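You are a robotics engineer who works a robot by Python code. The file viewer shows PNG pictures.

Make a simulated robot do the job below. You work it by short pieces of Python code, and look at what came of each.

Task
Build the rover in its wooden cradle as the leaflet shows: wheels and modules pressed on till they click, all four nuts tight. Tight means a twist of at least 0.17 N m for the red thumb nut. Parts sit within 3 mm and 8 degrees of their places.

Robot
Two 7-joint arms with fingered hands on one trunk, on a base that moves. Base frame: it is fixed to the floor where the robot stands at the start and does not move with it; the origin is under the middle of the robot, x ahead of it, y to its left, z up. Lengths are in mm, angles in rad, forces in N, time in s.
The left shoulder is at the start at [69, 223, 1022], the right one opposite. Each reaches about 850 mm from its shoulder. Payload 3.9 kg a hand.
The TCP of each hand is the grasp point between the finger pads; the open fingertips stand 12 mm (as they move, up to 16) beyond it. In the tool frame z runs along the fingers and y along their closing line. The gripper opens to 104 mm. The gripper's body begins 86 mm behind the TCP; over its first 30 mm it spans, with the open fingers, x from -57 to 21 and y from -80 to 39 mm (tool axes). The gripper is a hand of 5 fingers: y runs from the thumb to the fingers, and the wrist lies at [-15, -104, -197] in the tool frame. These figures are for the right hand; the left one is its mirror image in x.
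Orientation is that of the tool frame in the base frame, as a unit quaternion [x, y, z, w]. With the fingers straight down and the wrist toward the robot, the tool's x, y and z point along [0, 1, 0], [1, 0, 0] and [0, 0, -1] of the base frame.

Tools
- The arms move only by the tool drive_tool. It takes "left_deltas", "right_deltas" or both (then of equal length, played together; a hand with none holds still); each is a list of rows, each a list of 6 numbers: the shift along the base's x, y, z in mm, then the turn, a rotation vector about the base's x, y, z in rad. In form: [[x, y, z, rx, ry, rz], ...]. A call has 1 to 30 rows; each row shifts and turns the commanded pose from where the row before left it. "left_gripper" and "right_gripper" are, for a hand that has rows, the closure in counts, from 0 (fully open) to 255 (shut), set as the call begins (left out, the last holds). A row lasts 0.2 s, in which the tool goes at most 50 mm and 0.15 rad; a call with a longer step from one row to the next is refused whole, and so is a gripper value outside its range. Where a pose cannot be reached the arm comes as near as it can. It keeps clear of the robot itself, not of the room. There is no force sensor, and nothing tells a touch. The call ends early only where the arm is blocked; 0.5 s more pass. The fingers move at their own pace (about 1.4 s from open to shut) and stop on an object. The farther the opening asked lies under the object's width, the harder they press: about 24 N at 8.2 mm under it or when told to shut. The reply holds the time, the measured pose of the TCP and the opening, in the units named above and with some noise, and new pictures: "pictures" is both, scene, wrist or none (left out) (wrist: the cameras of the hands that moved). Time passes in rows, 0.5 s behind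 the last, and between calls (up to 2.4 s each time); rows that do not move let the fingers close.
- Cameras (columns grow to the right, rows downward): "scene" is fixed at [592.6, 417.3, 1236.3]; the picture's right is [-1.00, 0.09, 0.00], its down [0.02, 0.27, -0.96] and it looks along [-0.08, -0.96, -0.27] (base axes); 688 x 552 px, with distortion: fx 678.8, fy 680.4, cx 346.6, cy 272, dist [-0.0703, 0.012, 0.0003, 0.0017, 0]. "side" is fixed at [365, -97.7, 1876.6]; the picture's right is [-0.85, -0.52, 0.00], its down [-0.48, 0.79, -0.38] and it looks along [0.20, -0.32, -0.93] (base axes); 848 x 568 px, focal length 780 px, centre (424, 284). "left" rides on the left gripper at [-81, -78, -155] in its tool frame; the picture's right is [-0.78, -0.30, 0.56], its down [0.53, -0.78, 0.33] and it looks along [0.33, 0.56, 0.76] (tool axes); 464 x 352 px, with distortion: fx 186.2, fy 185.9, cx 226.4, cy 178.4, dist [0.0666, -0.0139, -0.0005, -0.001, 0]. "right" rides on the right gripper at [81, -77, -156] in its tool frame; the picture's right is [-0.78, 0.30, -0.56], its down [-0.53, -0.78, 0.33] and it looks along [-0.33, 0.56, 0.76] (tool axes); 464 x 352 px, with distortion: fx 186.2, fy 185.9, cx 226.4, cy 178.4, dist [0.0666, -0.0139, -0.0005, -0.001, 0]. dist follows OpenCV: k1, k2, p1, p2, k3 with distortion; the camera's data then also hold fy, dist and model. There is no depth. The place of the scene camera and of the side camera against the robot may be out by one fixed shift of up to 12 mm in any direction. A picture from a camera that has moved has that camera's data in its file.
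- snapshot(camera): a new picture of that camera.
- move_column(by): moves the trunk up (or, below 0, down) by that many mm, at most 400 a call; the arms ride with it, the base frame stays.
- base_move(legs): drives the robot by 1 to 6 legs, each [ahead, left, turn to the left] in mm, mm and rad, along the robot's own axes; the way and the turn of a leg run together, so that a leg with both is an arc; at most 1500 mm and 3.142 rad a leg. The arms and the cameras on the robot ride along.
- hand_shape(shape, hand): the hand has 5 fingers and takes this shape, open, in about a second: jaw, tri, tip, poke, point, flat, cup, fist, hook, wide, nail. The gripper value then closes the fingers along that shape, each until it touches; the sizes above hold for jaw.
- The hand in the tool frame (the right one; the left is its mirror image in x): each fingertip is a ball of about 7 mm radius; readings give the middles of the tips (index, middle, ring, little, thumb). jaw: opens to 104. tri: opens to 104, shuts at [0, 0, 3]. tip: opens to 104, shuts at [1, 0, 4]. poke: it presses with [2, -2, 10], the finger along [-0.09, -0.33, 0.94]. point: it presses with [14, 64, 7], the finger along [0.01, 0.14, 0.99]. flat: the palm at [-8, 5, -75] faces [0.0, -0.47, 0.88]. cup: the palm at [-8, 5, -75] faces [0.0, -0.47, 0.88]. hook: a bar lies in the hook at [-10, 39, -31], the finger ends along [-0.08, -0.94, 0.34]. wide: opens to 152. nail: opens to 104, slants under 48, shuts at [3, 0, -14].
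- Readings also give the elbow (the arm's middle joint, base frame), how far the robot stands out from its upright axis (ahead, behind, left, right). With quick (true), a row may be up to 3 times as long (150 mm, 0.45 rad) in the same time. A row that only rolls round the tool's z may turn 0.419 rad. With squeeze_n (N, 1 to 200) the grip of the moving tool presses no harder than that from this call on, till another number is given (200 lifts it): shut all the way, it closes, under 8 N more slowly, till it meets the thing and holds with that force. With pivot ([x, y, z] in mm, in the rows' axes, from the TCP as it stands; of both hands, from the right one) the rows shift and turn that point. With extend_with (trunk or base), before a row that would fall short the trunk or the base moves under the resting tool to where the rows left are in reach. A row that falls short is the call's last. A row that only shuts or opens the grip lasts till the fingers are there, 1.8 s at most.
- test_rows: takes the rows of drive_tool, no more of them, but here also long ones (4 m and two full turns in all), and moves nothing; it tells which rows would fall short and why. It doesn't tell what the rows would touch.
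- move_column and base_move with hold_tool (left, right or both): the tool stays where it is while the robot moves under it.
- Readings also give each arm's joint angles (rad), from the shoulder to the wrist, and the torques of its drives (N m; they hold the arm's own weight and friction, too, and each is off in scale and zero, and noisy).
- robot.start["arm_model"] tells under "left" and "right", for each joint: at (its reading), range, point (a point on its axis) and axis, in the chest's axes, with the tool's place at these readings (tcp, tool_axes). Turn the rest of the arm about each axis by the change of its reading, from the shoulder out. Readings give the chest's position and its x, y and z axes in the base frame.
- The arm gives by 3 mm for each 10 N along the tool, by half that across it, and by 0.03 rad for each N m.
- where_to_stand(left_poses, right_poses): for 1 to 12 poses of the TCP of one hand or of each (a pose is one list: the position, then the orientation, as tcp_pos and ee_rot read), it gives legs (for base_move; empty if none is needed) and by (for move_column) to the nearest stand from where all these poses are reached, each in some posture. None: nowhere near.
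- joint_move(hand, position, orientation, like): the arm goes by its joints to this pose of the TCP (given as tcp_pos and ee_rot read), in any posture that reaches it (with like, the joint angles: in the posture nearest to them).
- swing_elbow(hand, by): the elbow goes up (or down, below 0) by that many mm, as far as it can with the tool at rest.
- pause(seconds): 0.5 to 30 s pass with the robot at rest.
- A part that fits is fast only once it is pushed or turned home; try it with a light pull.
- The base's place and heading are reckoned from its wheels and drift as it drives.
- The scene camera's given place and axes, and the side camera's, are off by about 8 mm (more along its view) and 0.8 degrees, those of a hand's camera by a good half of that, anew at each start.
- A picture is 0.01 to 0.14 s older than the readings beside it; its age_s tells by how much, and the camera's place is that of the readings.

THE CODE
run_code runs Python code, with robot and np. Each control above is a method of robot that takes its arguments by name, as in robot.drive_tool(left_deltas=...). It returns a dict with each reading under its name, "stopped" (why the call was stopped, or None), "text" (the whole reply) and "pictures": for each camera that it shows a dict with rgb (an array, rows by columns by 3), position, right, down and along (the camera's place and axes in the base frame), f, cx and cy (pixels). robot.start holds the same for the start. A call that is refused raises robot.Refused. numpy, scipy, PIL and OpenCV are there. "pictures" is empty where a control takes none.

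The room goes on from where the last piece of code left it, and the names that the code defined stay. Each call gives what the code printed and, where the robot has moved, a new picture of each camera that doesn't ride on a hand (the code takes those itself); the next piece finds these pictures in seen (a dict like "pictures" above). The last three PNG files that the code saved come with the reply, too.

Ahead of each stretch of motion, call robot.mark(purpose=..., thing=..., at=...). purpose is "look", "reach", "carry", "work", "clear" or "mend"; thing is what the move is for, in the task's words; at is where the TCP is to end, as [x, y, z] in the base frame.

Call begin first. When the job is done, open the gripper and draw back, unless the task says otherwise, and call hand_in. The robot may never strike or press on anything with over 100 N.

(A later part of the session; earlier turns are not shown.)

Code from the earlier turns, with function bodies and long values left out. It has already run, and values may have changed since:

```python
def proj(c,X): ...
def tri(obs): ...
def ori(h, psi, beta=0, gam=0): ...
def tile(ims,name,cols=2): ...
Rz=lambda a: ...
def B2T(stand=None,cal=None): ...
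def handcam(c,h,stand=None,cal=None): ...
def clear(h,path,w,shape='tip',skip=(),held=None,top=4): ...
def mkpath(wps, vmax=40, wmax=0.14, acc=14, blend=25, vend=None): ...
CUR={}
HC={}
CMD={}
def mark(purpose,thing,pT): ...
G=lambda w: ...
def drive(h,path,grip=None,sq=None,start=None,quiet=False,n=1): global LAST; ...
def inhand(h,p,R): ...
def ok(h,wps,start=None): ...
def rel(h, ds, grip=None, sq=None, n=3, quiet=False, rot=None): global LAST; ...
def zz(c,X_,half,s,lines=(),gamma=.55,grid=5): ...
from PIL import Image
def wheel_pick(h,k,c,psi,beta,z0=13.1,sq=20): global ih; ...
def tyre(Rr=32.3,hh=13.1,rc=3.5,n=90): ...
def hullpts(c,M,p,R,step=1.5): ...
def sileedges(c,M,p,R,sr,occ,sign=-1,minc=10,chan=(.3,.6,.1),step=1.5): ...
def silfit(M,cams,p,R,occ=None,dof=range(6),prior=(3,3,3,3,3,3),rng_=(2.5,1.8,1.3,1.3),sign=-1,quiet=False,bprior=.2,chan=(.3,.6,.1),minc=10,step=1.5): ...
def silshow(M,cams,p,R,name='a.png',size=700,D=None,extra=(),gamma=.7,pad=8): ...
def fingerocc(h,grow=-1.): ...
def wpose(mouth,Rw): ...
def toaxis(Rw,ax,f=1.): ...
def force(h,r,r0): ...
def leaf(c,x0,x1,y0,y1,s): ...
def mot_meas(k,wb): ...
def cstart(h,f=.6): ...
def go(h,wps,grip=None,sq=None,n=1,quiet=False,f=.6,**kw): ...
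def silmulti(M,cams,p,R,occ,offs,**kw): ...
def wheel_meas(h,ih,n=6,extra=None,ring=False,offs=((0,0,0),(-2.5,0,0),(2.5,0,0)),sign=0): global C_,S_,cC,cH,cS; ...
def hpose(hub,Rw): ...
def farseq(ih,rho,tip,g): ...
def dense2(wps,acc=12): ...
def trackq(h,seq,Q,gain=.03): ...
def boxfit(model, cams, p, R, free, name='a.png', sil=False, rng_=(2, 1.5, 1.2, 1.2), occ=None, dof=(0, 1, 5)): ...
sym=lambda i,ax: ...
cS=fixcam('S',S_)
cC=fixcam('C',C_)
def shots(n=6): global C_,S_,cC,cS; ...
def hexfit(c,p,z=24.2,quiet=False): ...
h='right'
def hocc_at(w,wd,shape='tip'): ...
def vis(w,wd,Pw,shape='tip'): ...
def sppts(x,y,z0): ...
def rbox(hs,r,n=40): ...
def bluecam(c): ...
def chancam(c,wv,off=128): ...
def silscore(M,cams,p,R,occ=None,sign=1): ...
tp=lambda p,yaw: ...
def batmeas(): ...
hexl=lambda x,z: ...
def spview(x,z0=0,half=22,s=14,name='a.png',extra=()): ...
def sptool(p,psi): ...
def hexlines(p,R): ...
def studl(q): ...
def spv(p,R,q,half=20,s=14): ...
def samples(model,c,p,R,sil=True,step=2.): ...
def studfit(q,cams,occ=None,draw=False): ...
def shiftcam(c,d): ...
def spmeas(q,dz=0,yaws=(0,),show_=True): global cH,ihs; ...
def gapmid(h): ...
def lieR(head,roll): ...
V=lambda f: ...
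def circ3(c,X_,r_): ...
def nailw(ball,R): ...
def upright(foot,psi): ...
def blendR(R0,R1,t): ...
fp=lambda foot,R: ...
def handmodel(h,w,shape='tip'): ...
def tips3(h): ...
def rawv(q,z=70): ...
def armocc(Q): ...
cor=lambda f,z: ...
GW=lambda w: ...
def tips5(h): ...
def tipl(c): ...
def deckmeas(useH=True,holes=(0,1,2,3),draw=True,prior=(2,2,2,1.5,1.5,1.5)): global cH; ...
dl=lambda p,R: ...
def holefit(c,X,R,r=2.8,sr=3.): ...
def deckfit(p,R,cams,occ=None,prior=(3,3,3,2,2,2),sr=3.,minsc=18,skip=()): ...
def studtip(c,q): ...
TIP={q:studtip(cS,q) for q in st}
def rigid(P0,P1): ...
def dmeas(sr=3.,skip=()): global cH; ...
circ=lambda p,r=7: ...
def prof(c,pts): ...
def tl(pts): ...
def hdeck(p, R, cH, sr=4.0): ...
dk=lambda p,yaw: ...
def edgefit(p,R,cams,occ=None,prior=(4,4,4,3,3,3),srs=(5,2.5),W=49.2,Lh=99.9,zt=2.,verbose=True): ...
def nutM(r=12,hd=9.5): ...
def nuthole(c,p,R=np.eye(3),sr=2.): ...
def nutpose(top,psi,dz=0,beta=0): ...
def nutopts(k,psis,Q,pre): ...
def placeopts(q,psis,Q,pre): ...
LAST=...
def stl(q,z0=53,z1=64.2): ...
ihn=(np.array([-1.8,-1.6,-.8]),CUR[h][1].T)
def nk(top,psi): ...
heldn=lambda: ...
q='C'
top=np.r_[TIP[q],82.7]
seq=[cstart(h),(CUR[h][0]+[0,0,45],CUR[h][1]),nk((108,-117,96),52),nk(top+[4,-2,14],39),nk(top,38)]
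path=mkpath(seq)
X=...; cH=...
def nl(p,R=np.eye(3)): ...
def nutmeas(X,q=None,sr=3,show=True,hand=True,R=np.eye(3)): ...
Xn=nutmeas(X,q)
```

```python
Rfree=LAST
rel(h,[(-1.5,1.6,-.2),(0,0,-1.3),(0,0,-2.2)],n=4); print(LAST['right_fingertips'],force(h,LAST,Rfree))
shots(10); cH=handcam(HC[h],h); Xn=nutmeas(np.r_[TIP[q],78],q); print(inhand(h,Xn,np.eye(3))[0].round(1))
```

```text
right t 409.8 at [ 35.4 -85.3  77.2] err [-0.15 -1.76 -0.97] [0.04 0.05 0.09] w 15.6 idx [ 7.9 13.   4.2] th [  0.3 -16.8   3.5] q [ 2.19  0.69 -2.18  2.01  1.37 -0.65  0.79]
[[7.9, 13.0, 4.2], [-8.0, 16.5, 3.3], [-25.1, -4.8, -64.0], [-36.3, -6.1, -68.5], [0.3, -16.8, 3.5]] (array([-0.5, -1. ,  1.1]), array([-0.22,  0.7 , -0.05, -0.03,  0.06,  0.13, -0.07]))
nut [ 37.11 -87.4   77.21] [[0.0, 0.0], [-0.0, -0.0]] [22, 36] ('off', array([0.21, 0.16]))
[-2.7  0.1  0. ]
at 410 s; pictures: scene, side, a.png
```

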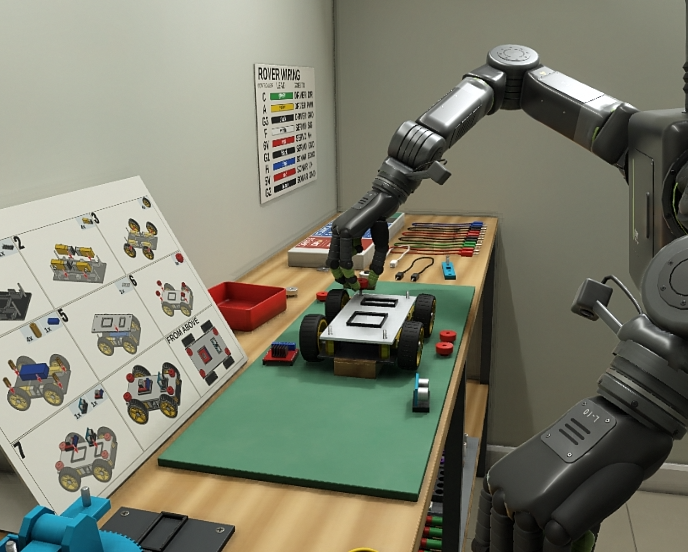

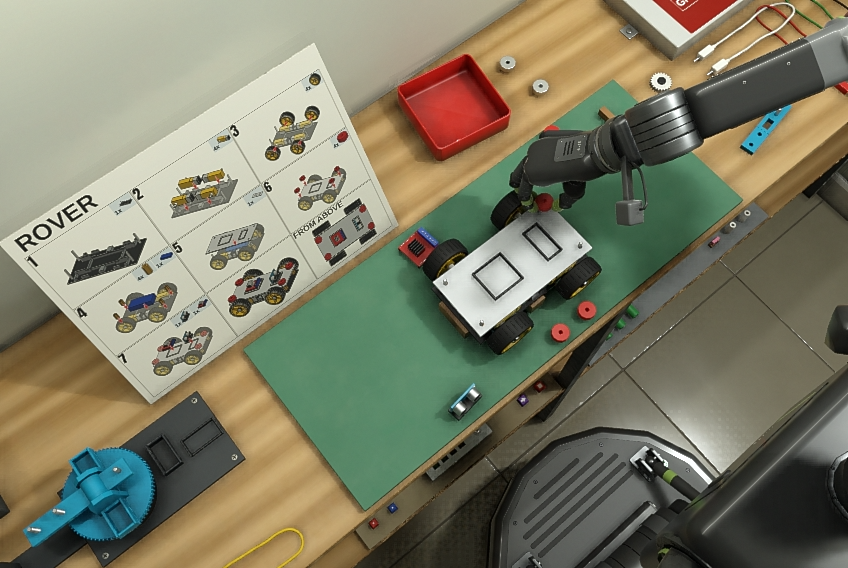

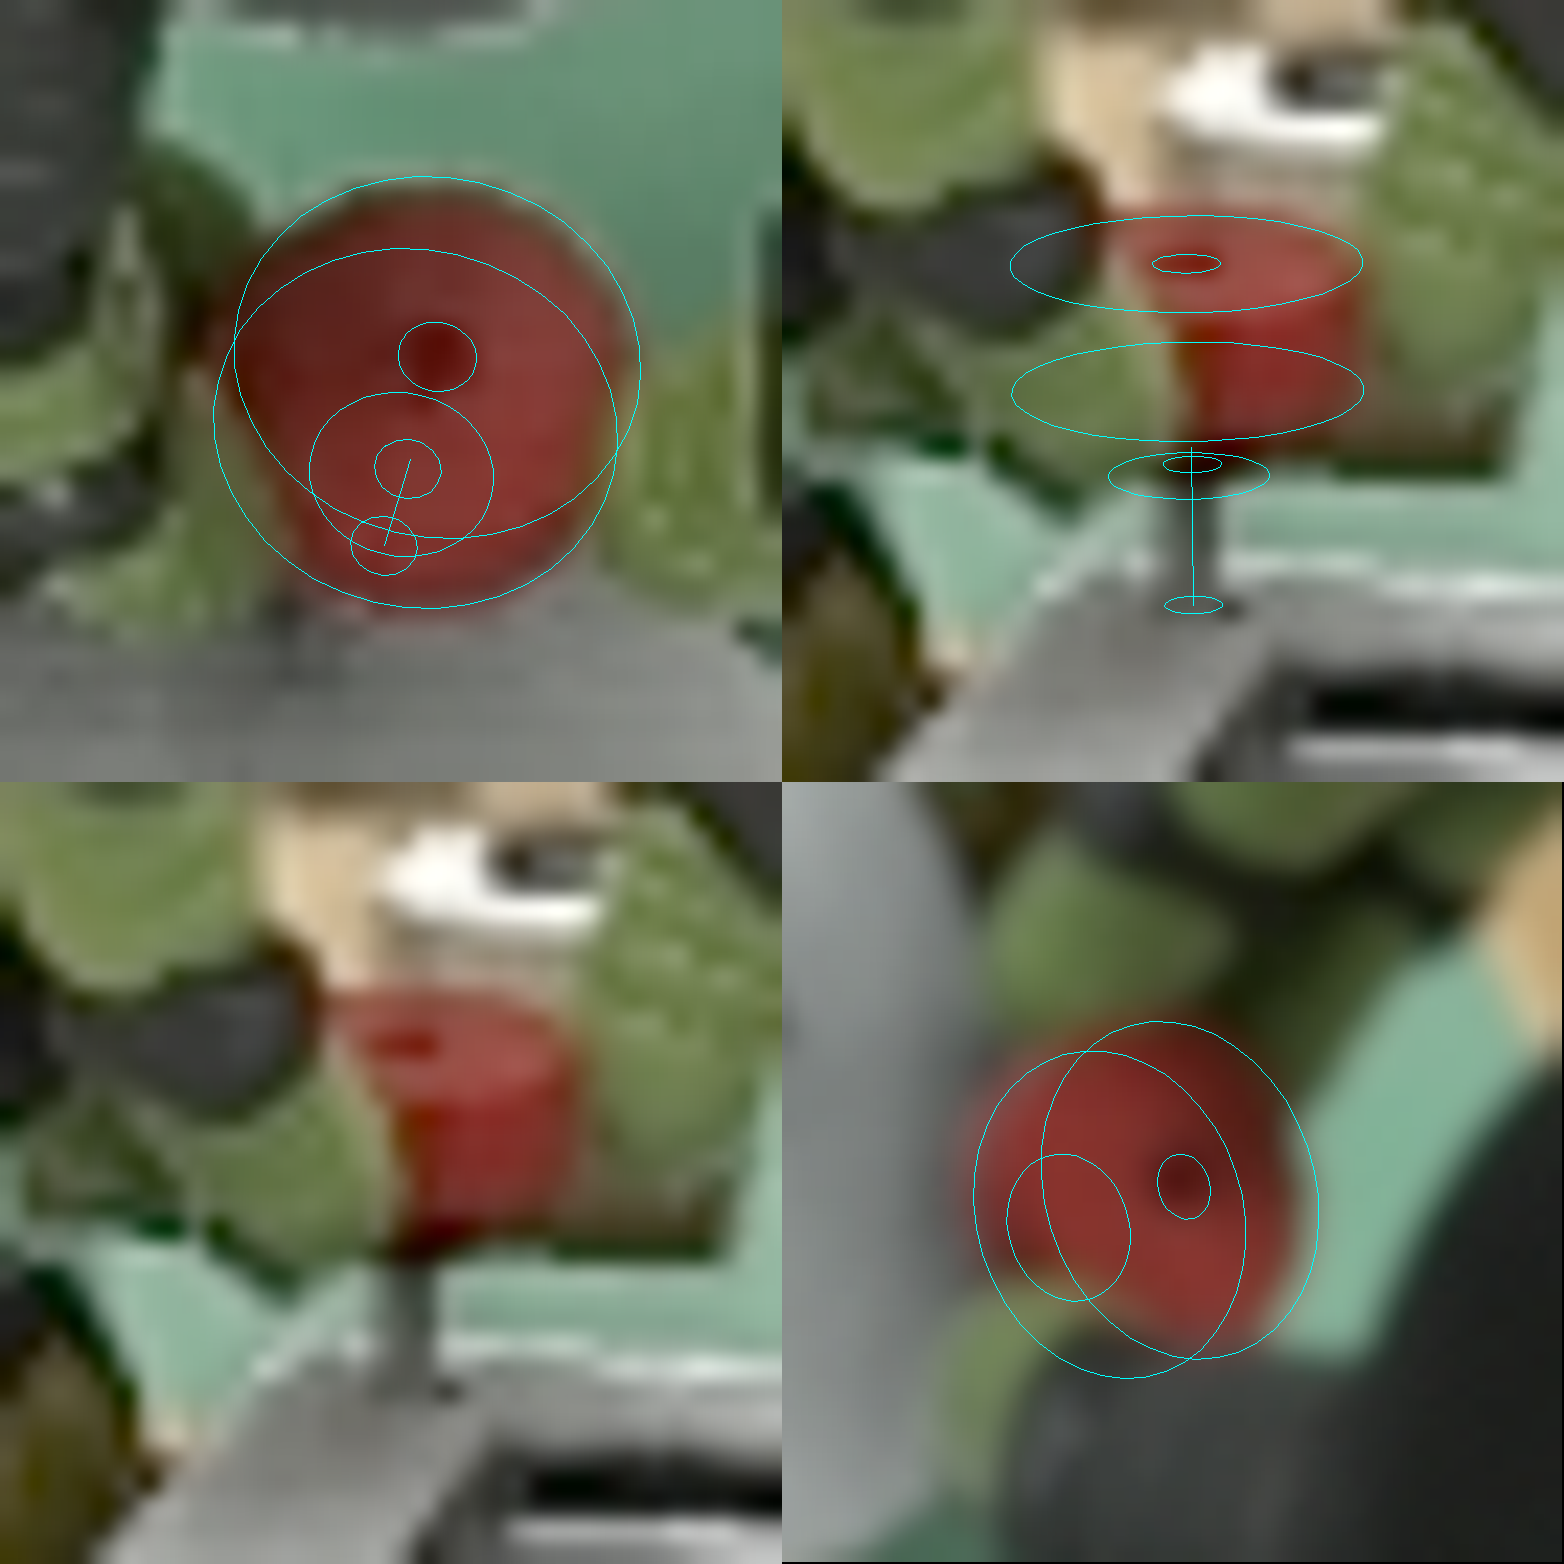

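```python
def twist(deg,dz=0,axis=None,step=.145,grip=None,sq=None,n=2,shift=(0,0),pre=None,quiet=False):
    # turn the hand about the vertical through axis (bench frame), deg<0 = clockwise from above
    m=max(int(np.ceil(abs(np.radians(deg))/step)),1); r0=(CUR[h][0]-np.r_[axis,0])*[1,1,0] if axis is not None else np.zeros(3)
    ds=list(pre or [])+[(*((Rz(np.radians(deg*(i+1)/m))-Rz(np.radians(deg*i/m)))@r0+[shift[0]/m,shift[1]/m,dz/m]),0,0,deg/m) for i in range(m)]
    return rel(h,ds,grip=grip,sq=sq,n=n,quiet=quiet)
psi=lambda:float(np.degrees(np.arctan2(CUR[h][1][1,1],CUR[h][1][0,1])))
mark('work','red thumb nut',CUR[h][0]-[0,0,2])
twist(-16,-1.6,TIP[q],n=4); print(psi(),LAST['right_fingertips'],force(h,LAST,Rfree))
shots(10); cH=handcam(HC[h],h); Xn=nutmeas(np.r_[TIP[q],76.5],q); print(inhand(h,Xn,np.eye(3))[0].round(1))
print(clear(h,[CUR[h]],17,'tri',skip=('n2','mat','table'),top=2))
```

```text
right t 410.9 at [ 37.4 -84.5  76.4] err [ 1.18 -1.29 -0.21] [ 0.11  0.15 -0.1 ] w 15.3 idx [ 7.9 13.   4.2] th [  0.6 -17.4   3.3] q [ 2.19  0.64 -2.16  2.06  1.18 -0.83  1.24]
21.898893606429166 [[7.9, 13.0, 4.2], [-9.1, 15.6, 4.3], [-23.9, -5.6, -62.7], [-37.1, -6.4, -67.9], [0.6, -17.4, 3.3]] (array([-1.8, -2.3,  2.5]), array([ 0.02, -0.14, -0.01,  0.32, -0.1 , -0.02, -0.02]))
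nut [ 40.74 -90.07  70.63] [[-0.7, -0.6], [0.8, 0.2]] [27, 38] ('off', array([ 3.83, -2.52]))
[-6.4  1.   5.7]
[(1.5, 'Wfr', 'tip', 0), (7.3, 'studC', 'tip', 0)]
at 411 s; pictures: scene, side, a.png
```

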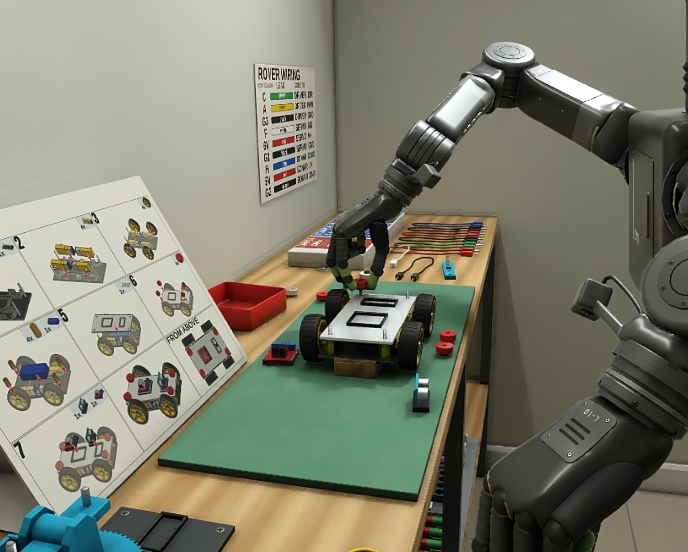

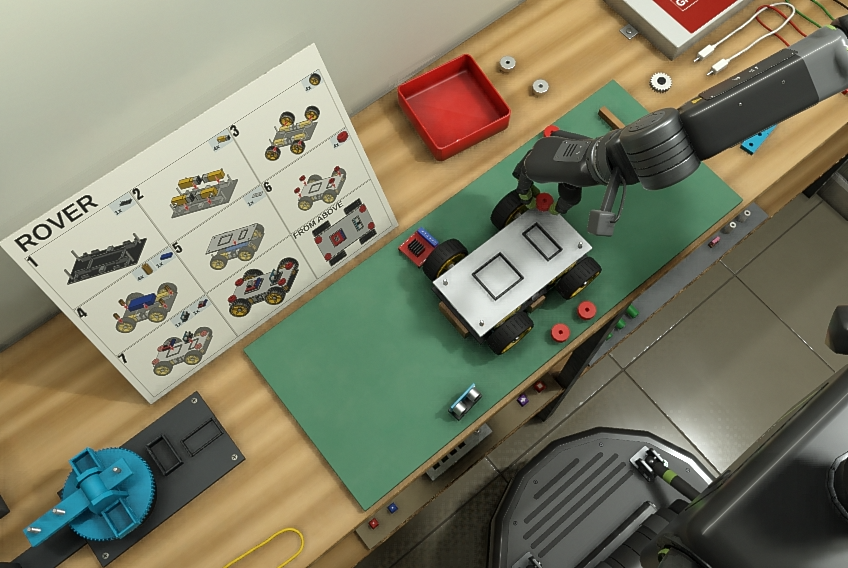

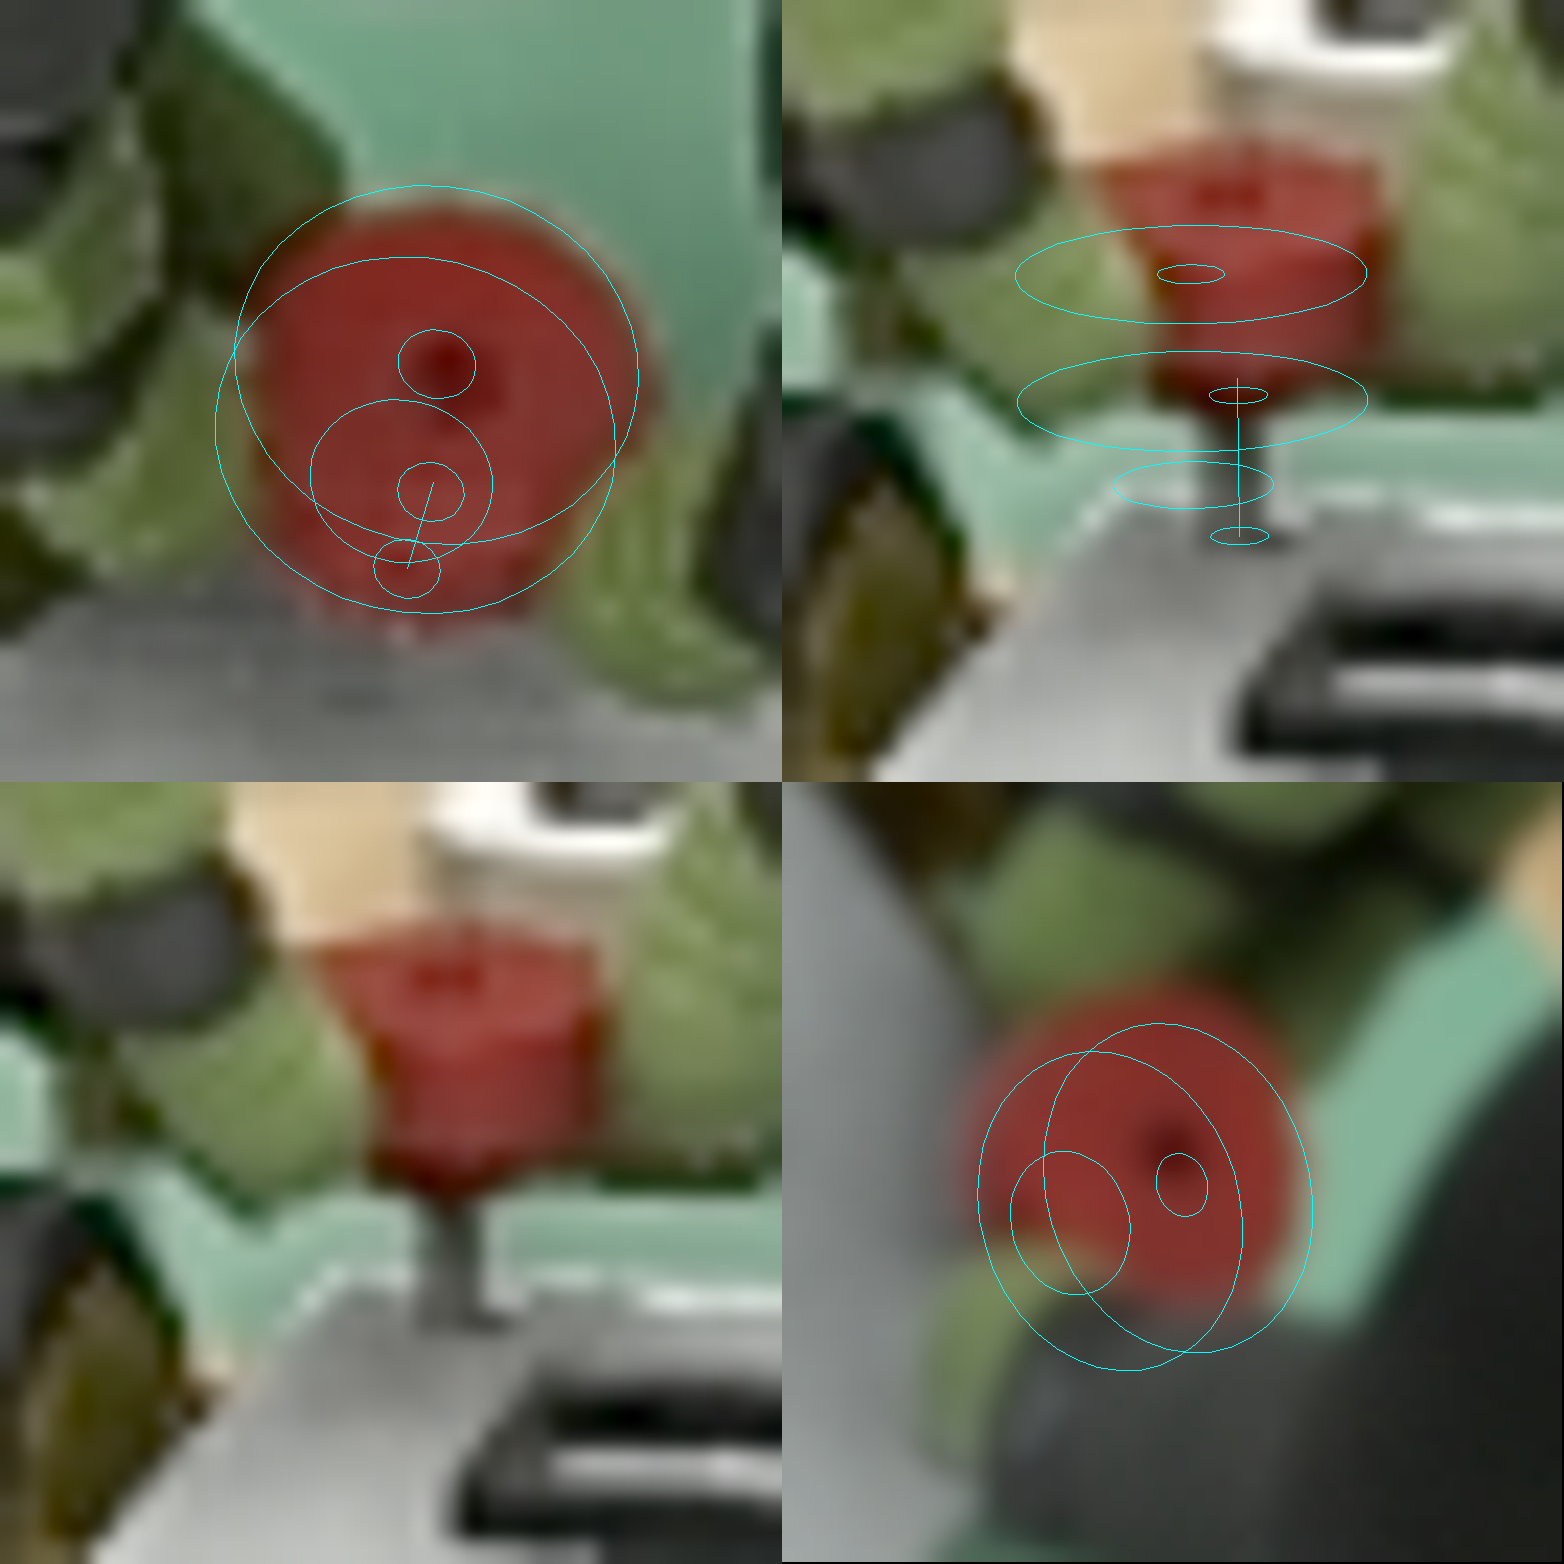

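```python
def nutz(q,z0,rz=1.8,show=True):
    X=np.r_[TIP[q],z0]; o=[(c,nuthole(c,X,sr=rz/1.3)) for c in (cS,cC)]; Xn,res_=tri([(c,a[0]) for c,a in o])
    zs=np.arange(z0-4,z0+4,.02); zC=zs[np.abs(proj(cC,np.c_[np.tile(TIP[q],(len(zs),1)),zs])[:,1]-o[1][1][0][1]).argmin()]
    print('nut',Xn.round(2),res_,[int(a[1]) for c,a in o],'off',(Xn[:2]-TIP[q]).round(2),'zC %.2f'%zC)
    if show:
        X=np.r_[TIP[q],zC]; L=nl(X)+stl(q)
        tile([zz(cS,X-[0,0,6],17,23,lines=L,gamma=.7,grid=0),zz(cC,X-[0,0,10],17,23,lines=L,gamma=.6,grid=0),zz(cC,X-[0,0,10],17,23,gamma=.6,grid=0),zz(cH,X,26,15,lines=nl(X),gamma=.7,grid=0)],'a.png')
    return zC
nutz(q,76.2)
```

```text
nut [ 37.46 -87.21  77.06] [[0.0, 0.0], [-0.0, -0.0]] [27, 23] off [0.55 0.34] zC 76.98
at 411 s; pictures: a.png
```

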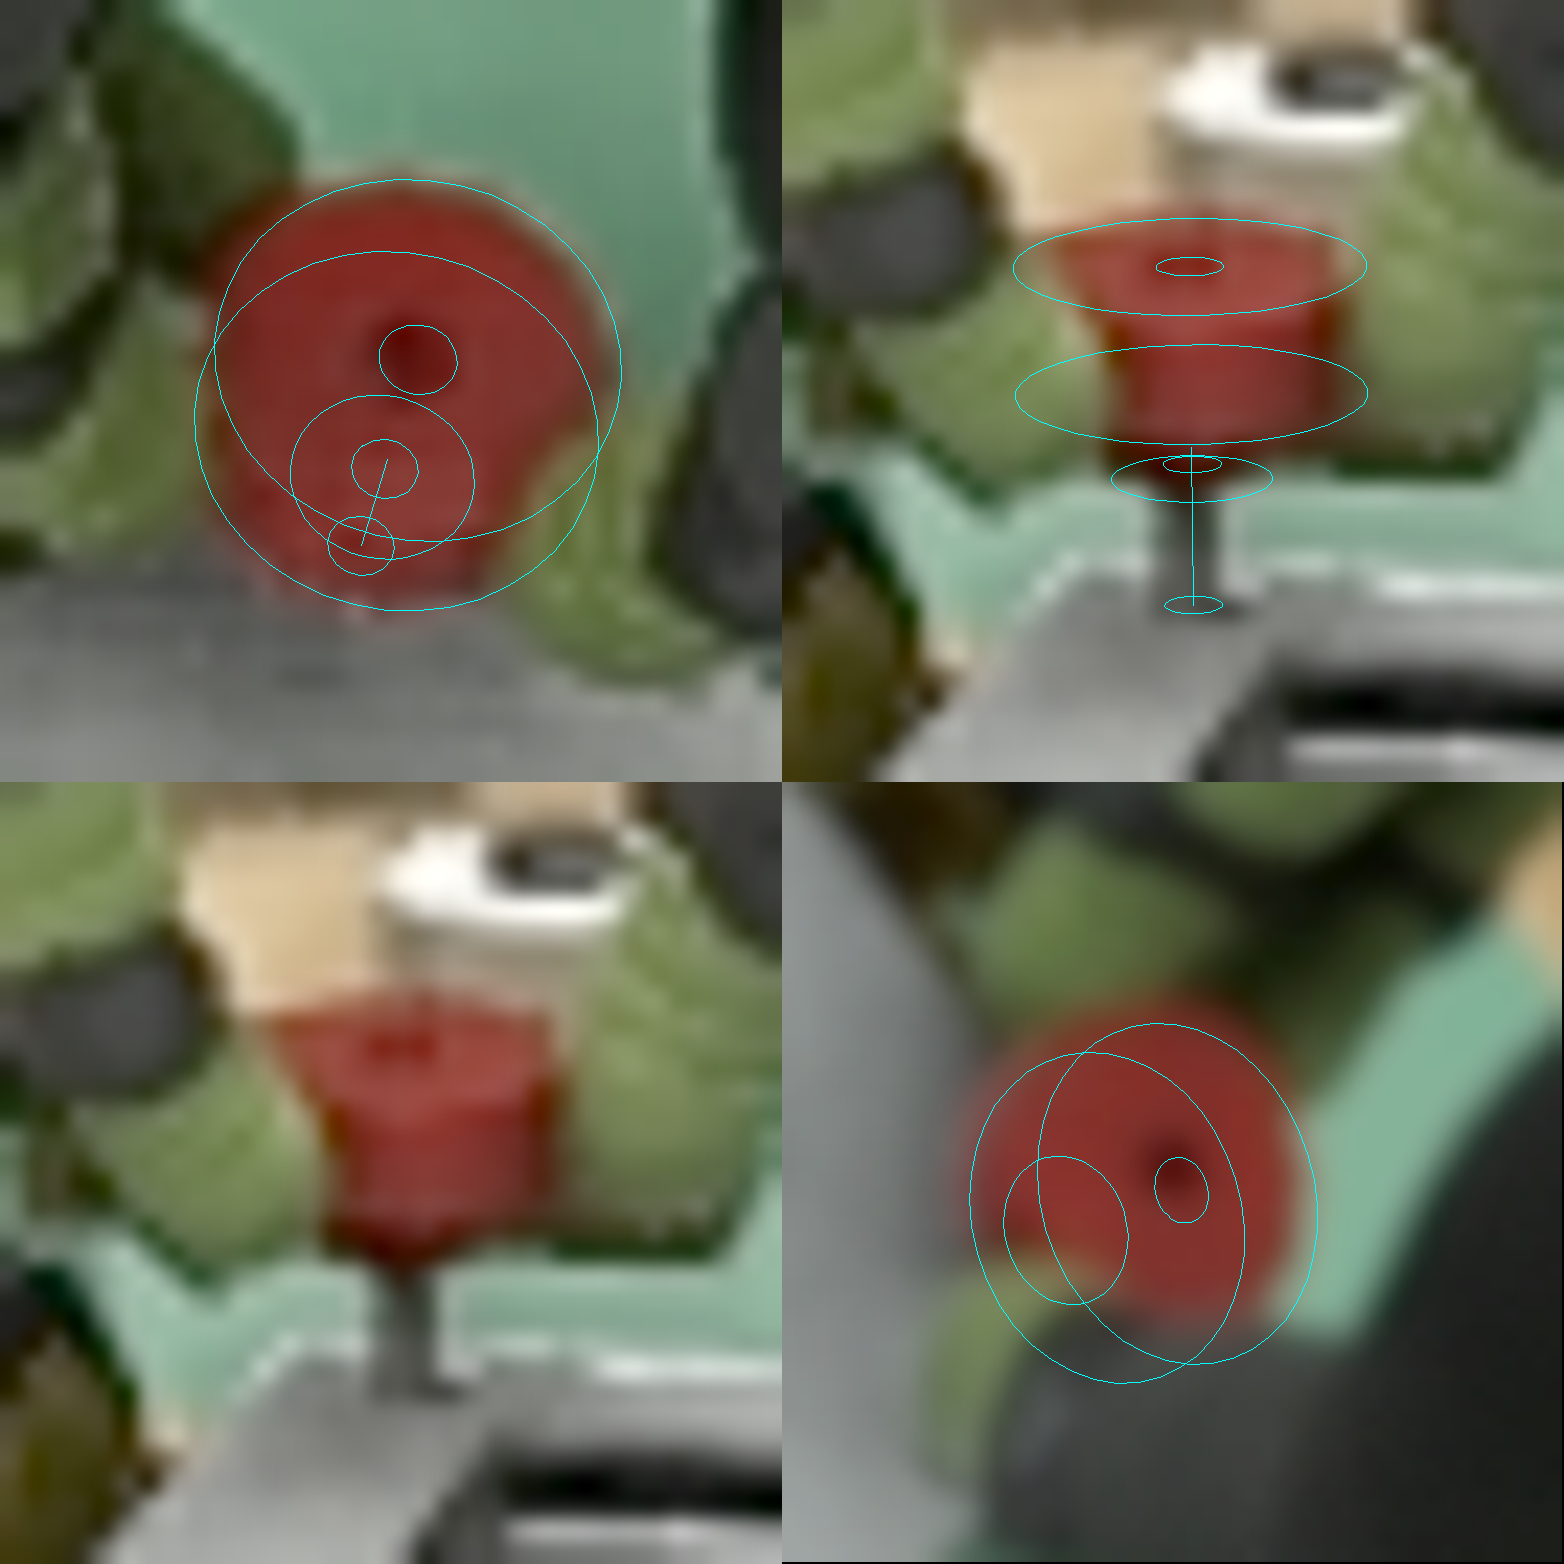

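```python
p0,R0=CMD[h]; pth=[(p0+[0,0,0],Rz(np.radians(a))@R0) for a in np.linspace(0,-104,14)[1:]]
print(ok(h,pth,start=CMD[h]), LAST["right joints allow a turn about the tool's z of"])
twist(-100,-.3,TIP[q],n=4,shift=(-.6,-.6)); print(psi(),LAST['right_fingertips'],force(h,LAST,Rfree))
shots(10); cH=handcam(HC[h],h); z1=nutz(q,76.5); print(inhand(h,np.r_[TIP[q],z1],np.eye(3))[0].round(1))
```

```text
True [2.618, -3.491]
right t 414.0 at [ 39.1 -87.6  76.6] err [1.11 0.27 0.32] [-0.18 -0.1   0.11] w 16.3 idx [ 7.7 11.5  3.3] th [ -0.2 -17.9   3. ] q [ 2.09  0.16 -2.08  1.61  1.7  -1.73  2.66]
-77.88783130154071 [[7.7, 11.5, 3.3], [-9.7, 16.8, 3.4], [-23.9, -5.6, -62.7], [-37.1, -6.4, -67.9], [-0.2, -17.9, 3.0]] (array([-2.1, -5.4,  4.5]), array([ 0.62,  1.37, -0.19,  0.01,  0.19,  0.25, -0.11]))
nut [ 37.31 -91.7   73.33] [[0.4, 0.4], [-0.5, -0.1]] [0, 6] off [ 0.4  -4.15] zC 74.36
[-2.2 -0.5  2.3]
at 414 s; pictures: scene, side, a.png
```

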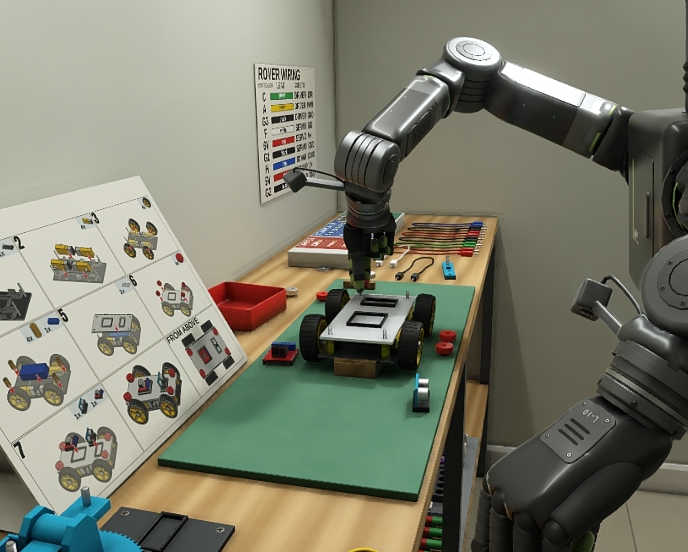

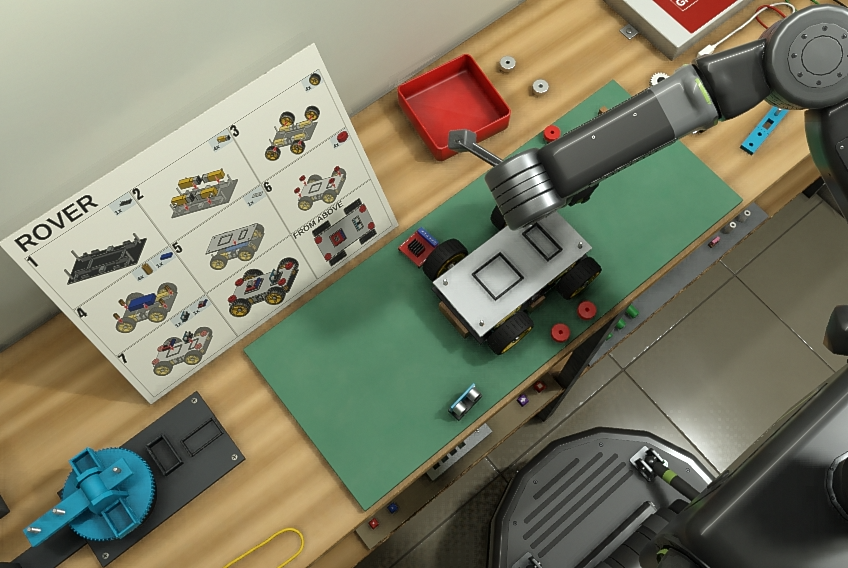

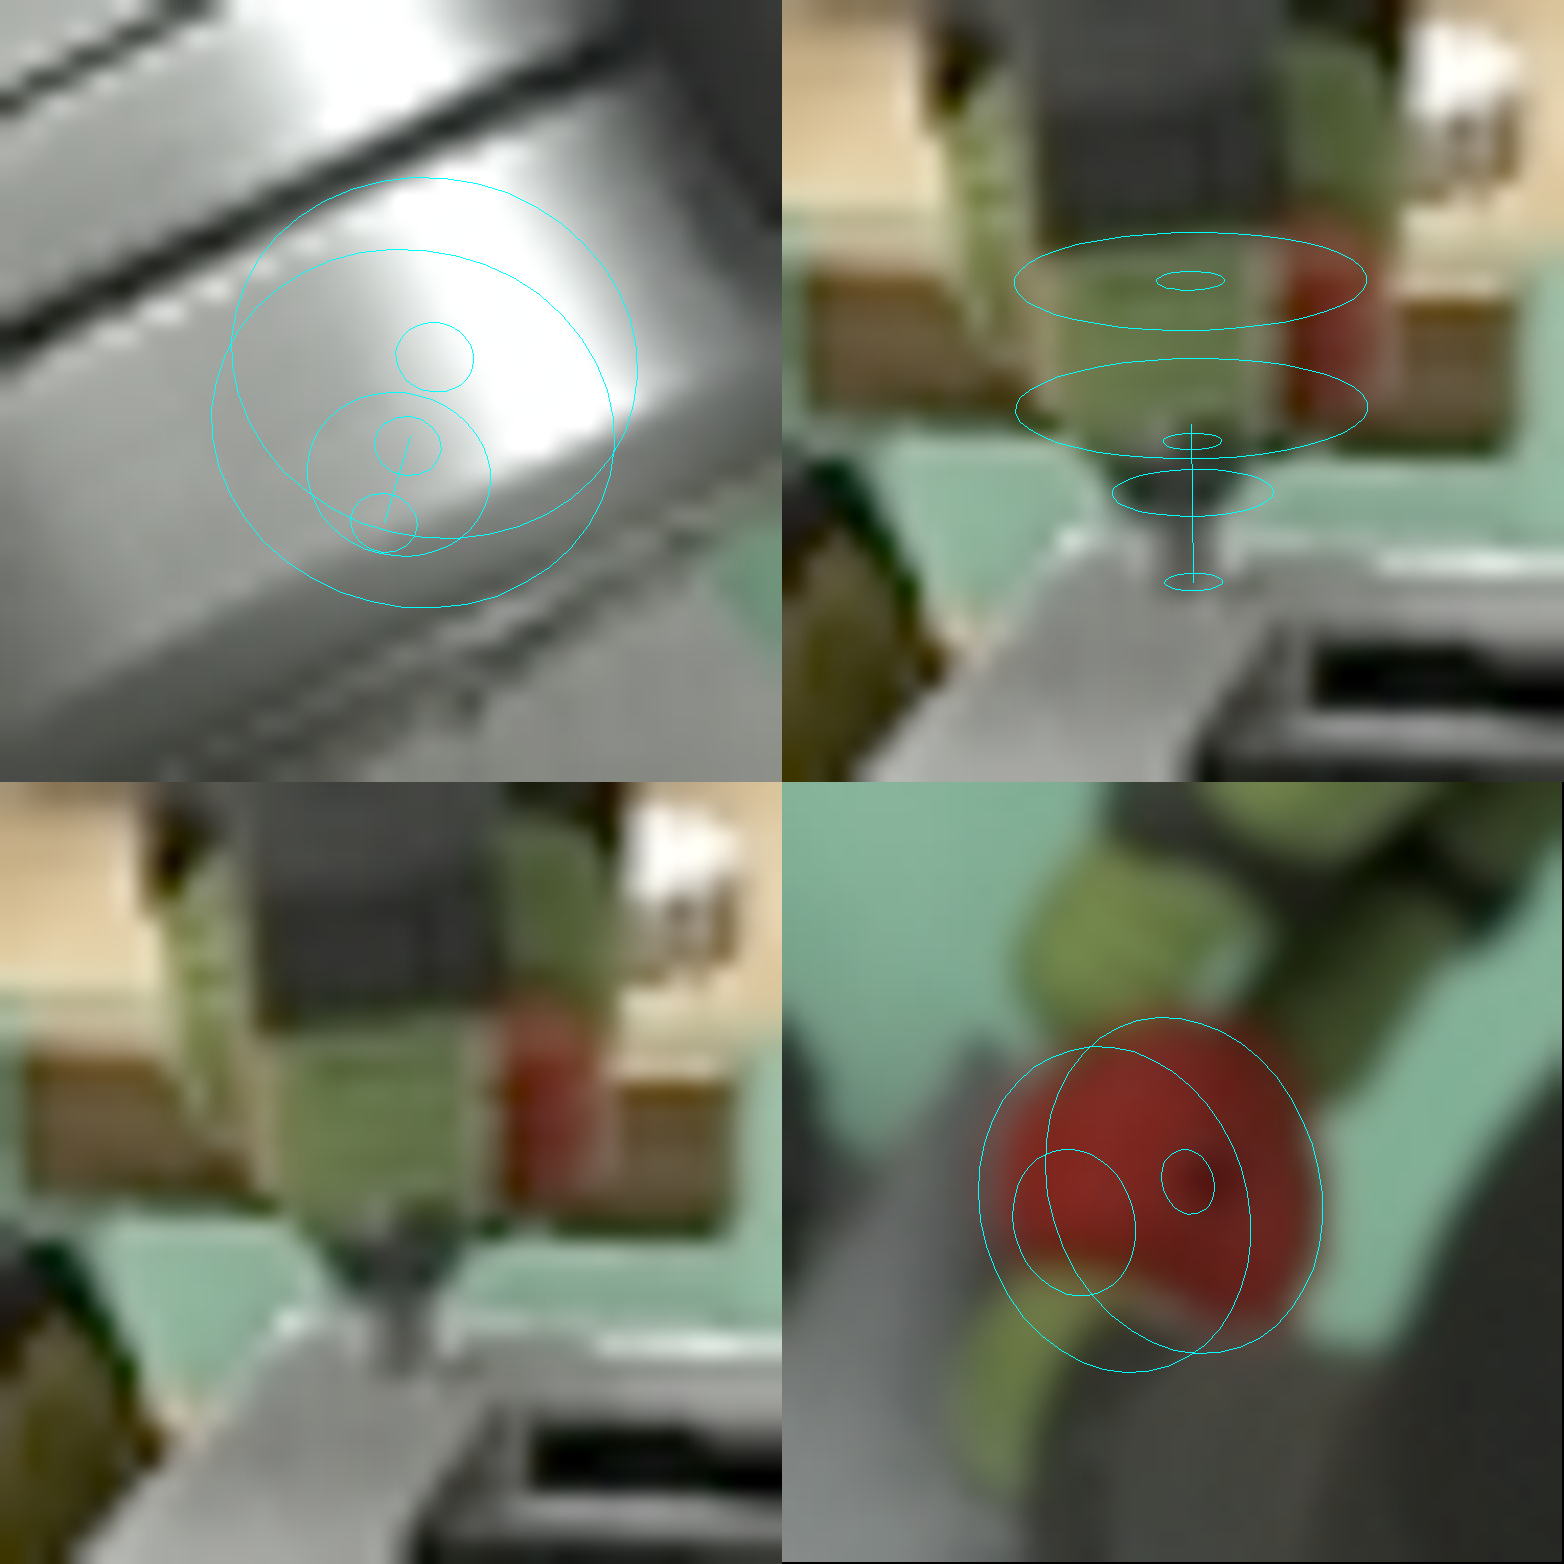

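```python
def rollrows(deg,stepmax=.41):
    ax=-CUR[h][1][:,2]; m=int(np.ceil(abs(np.radians(deg))/stepmax-1e-6)); w=np.ones(m)
    if m>=3:
        m+=1; w=np.ones(m); w[0]=w[-1]=.5
    return [(0,0,0,*(ax*deg*x/w.sum())) for x in w]
def testrel(ds):
    A,b=B2T(); rw=[[float(x) for x in np.r_[A.T@np.array(d[:3],float),A.T@np.radians(d[3:6]) if len(d)>3 else np.zeros(3)]] for d in ds]
    r=robot.test_rows(right_deltas=rw); return r['text'].split('\n')[0][:260]
d=np.r_[TIP[q]-CUR[h][0][:2],0]
ds=[(0,0,0),d+[0,0,4]]+rollrows(243)+[(0,0,-3.2)]
print(len(ds),testrel(ds))
```

```text
15 every row is in reach
at 414 s; pictures: scene, side
```

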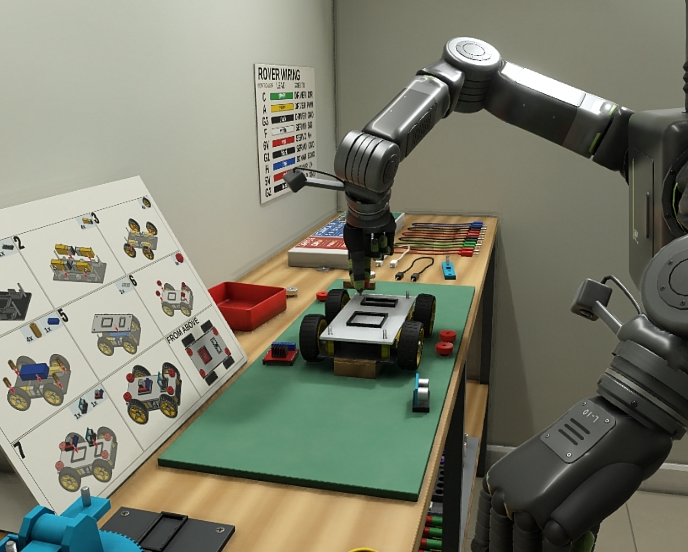

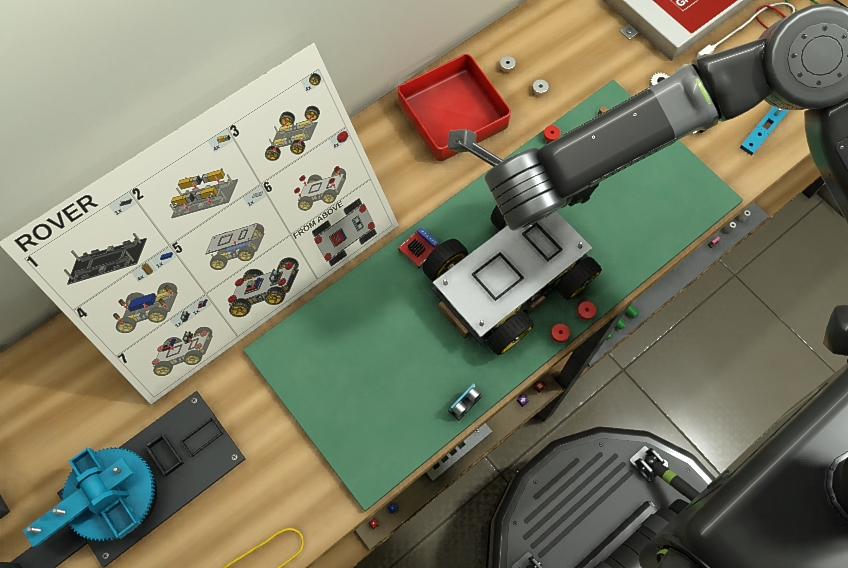

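```python
ds=[(0,0,0),d+[0,0,8]]+rollrows(243,.33)+[(0,0,-4.5),(0,0,-2.5)]
rel(h,ds,grip=G(37),sq=20,n=4); print(psi(),LAST['right_fingertips']); Rfree=LAST
shots(10); cH=handcam(HC[h],h); z1=nutz(q,76.4); print(inhand(h,np.r_[TIP[q],z1],np.eye(3))[0].round(1))
```

```text
right t 419.9 at [ 37.7 -87.7  78.7] err [1.92 0.11 1.45] [-0.18 -0.03  0.09] w 35.6 idx [ 8.4 24.6  4.3] th [  0.  -26.4   2.7] q [ 1.73  0.32 -1.67  1.1   2.24 -1.84 -2.02]
165.09335962456677 [[8.4, 24.6, 4.3], [-8.0, 26.5, 3.3], [-24.4, -6.8, -56.2], [-36.9, -7.8, -61.9], [0.0, -26.4, 2.7]]
nut [ 36.91 -88.77  73.57] [[-1.0, -0.8], [1.1, 0.2]] [9, 28] off [ 0.   -1.21] zC 74.26
[0.  0.9 4.5]
at 420 s; pictures: scene, side, a.png
```

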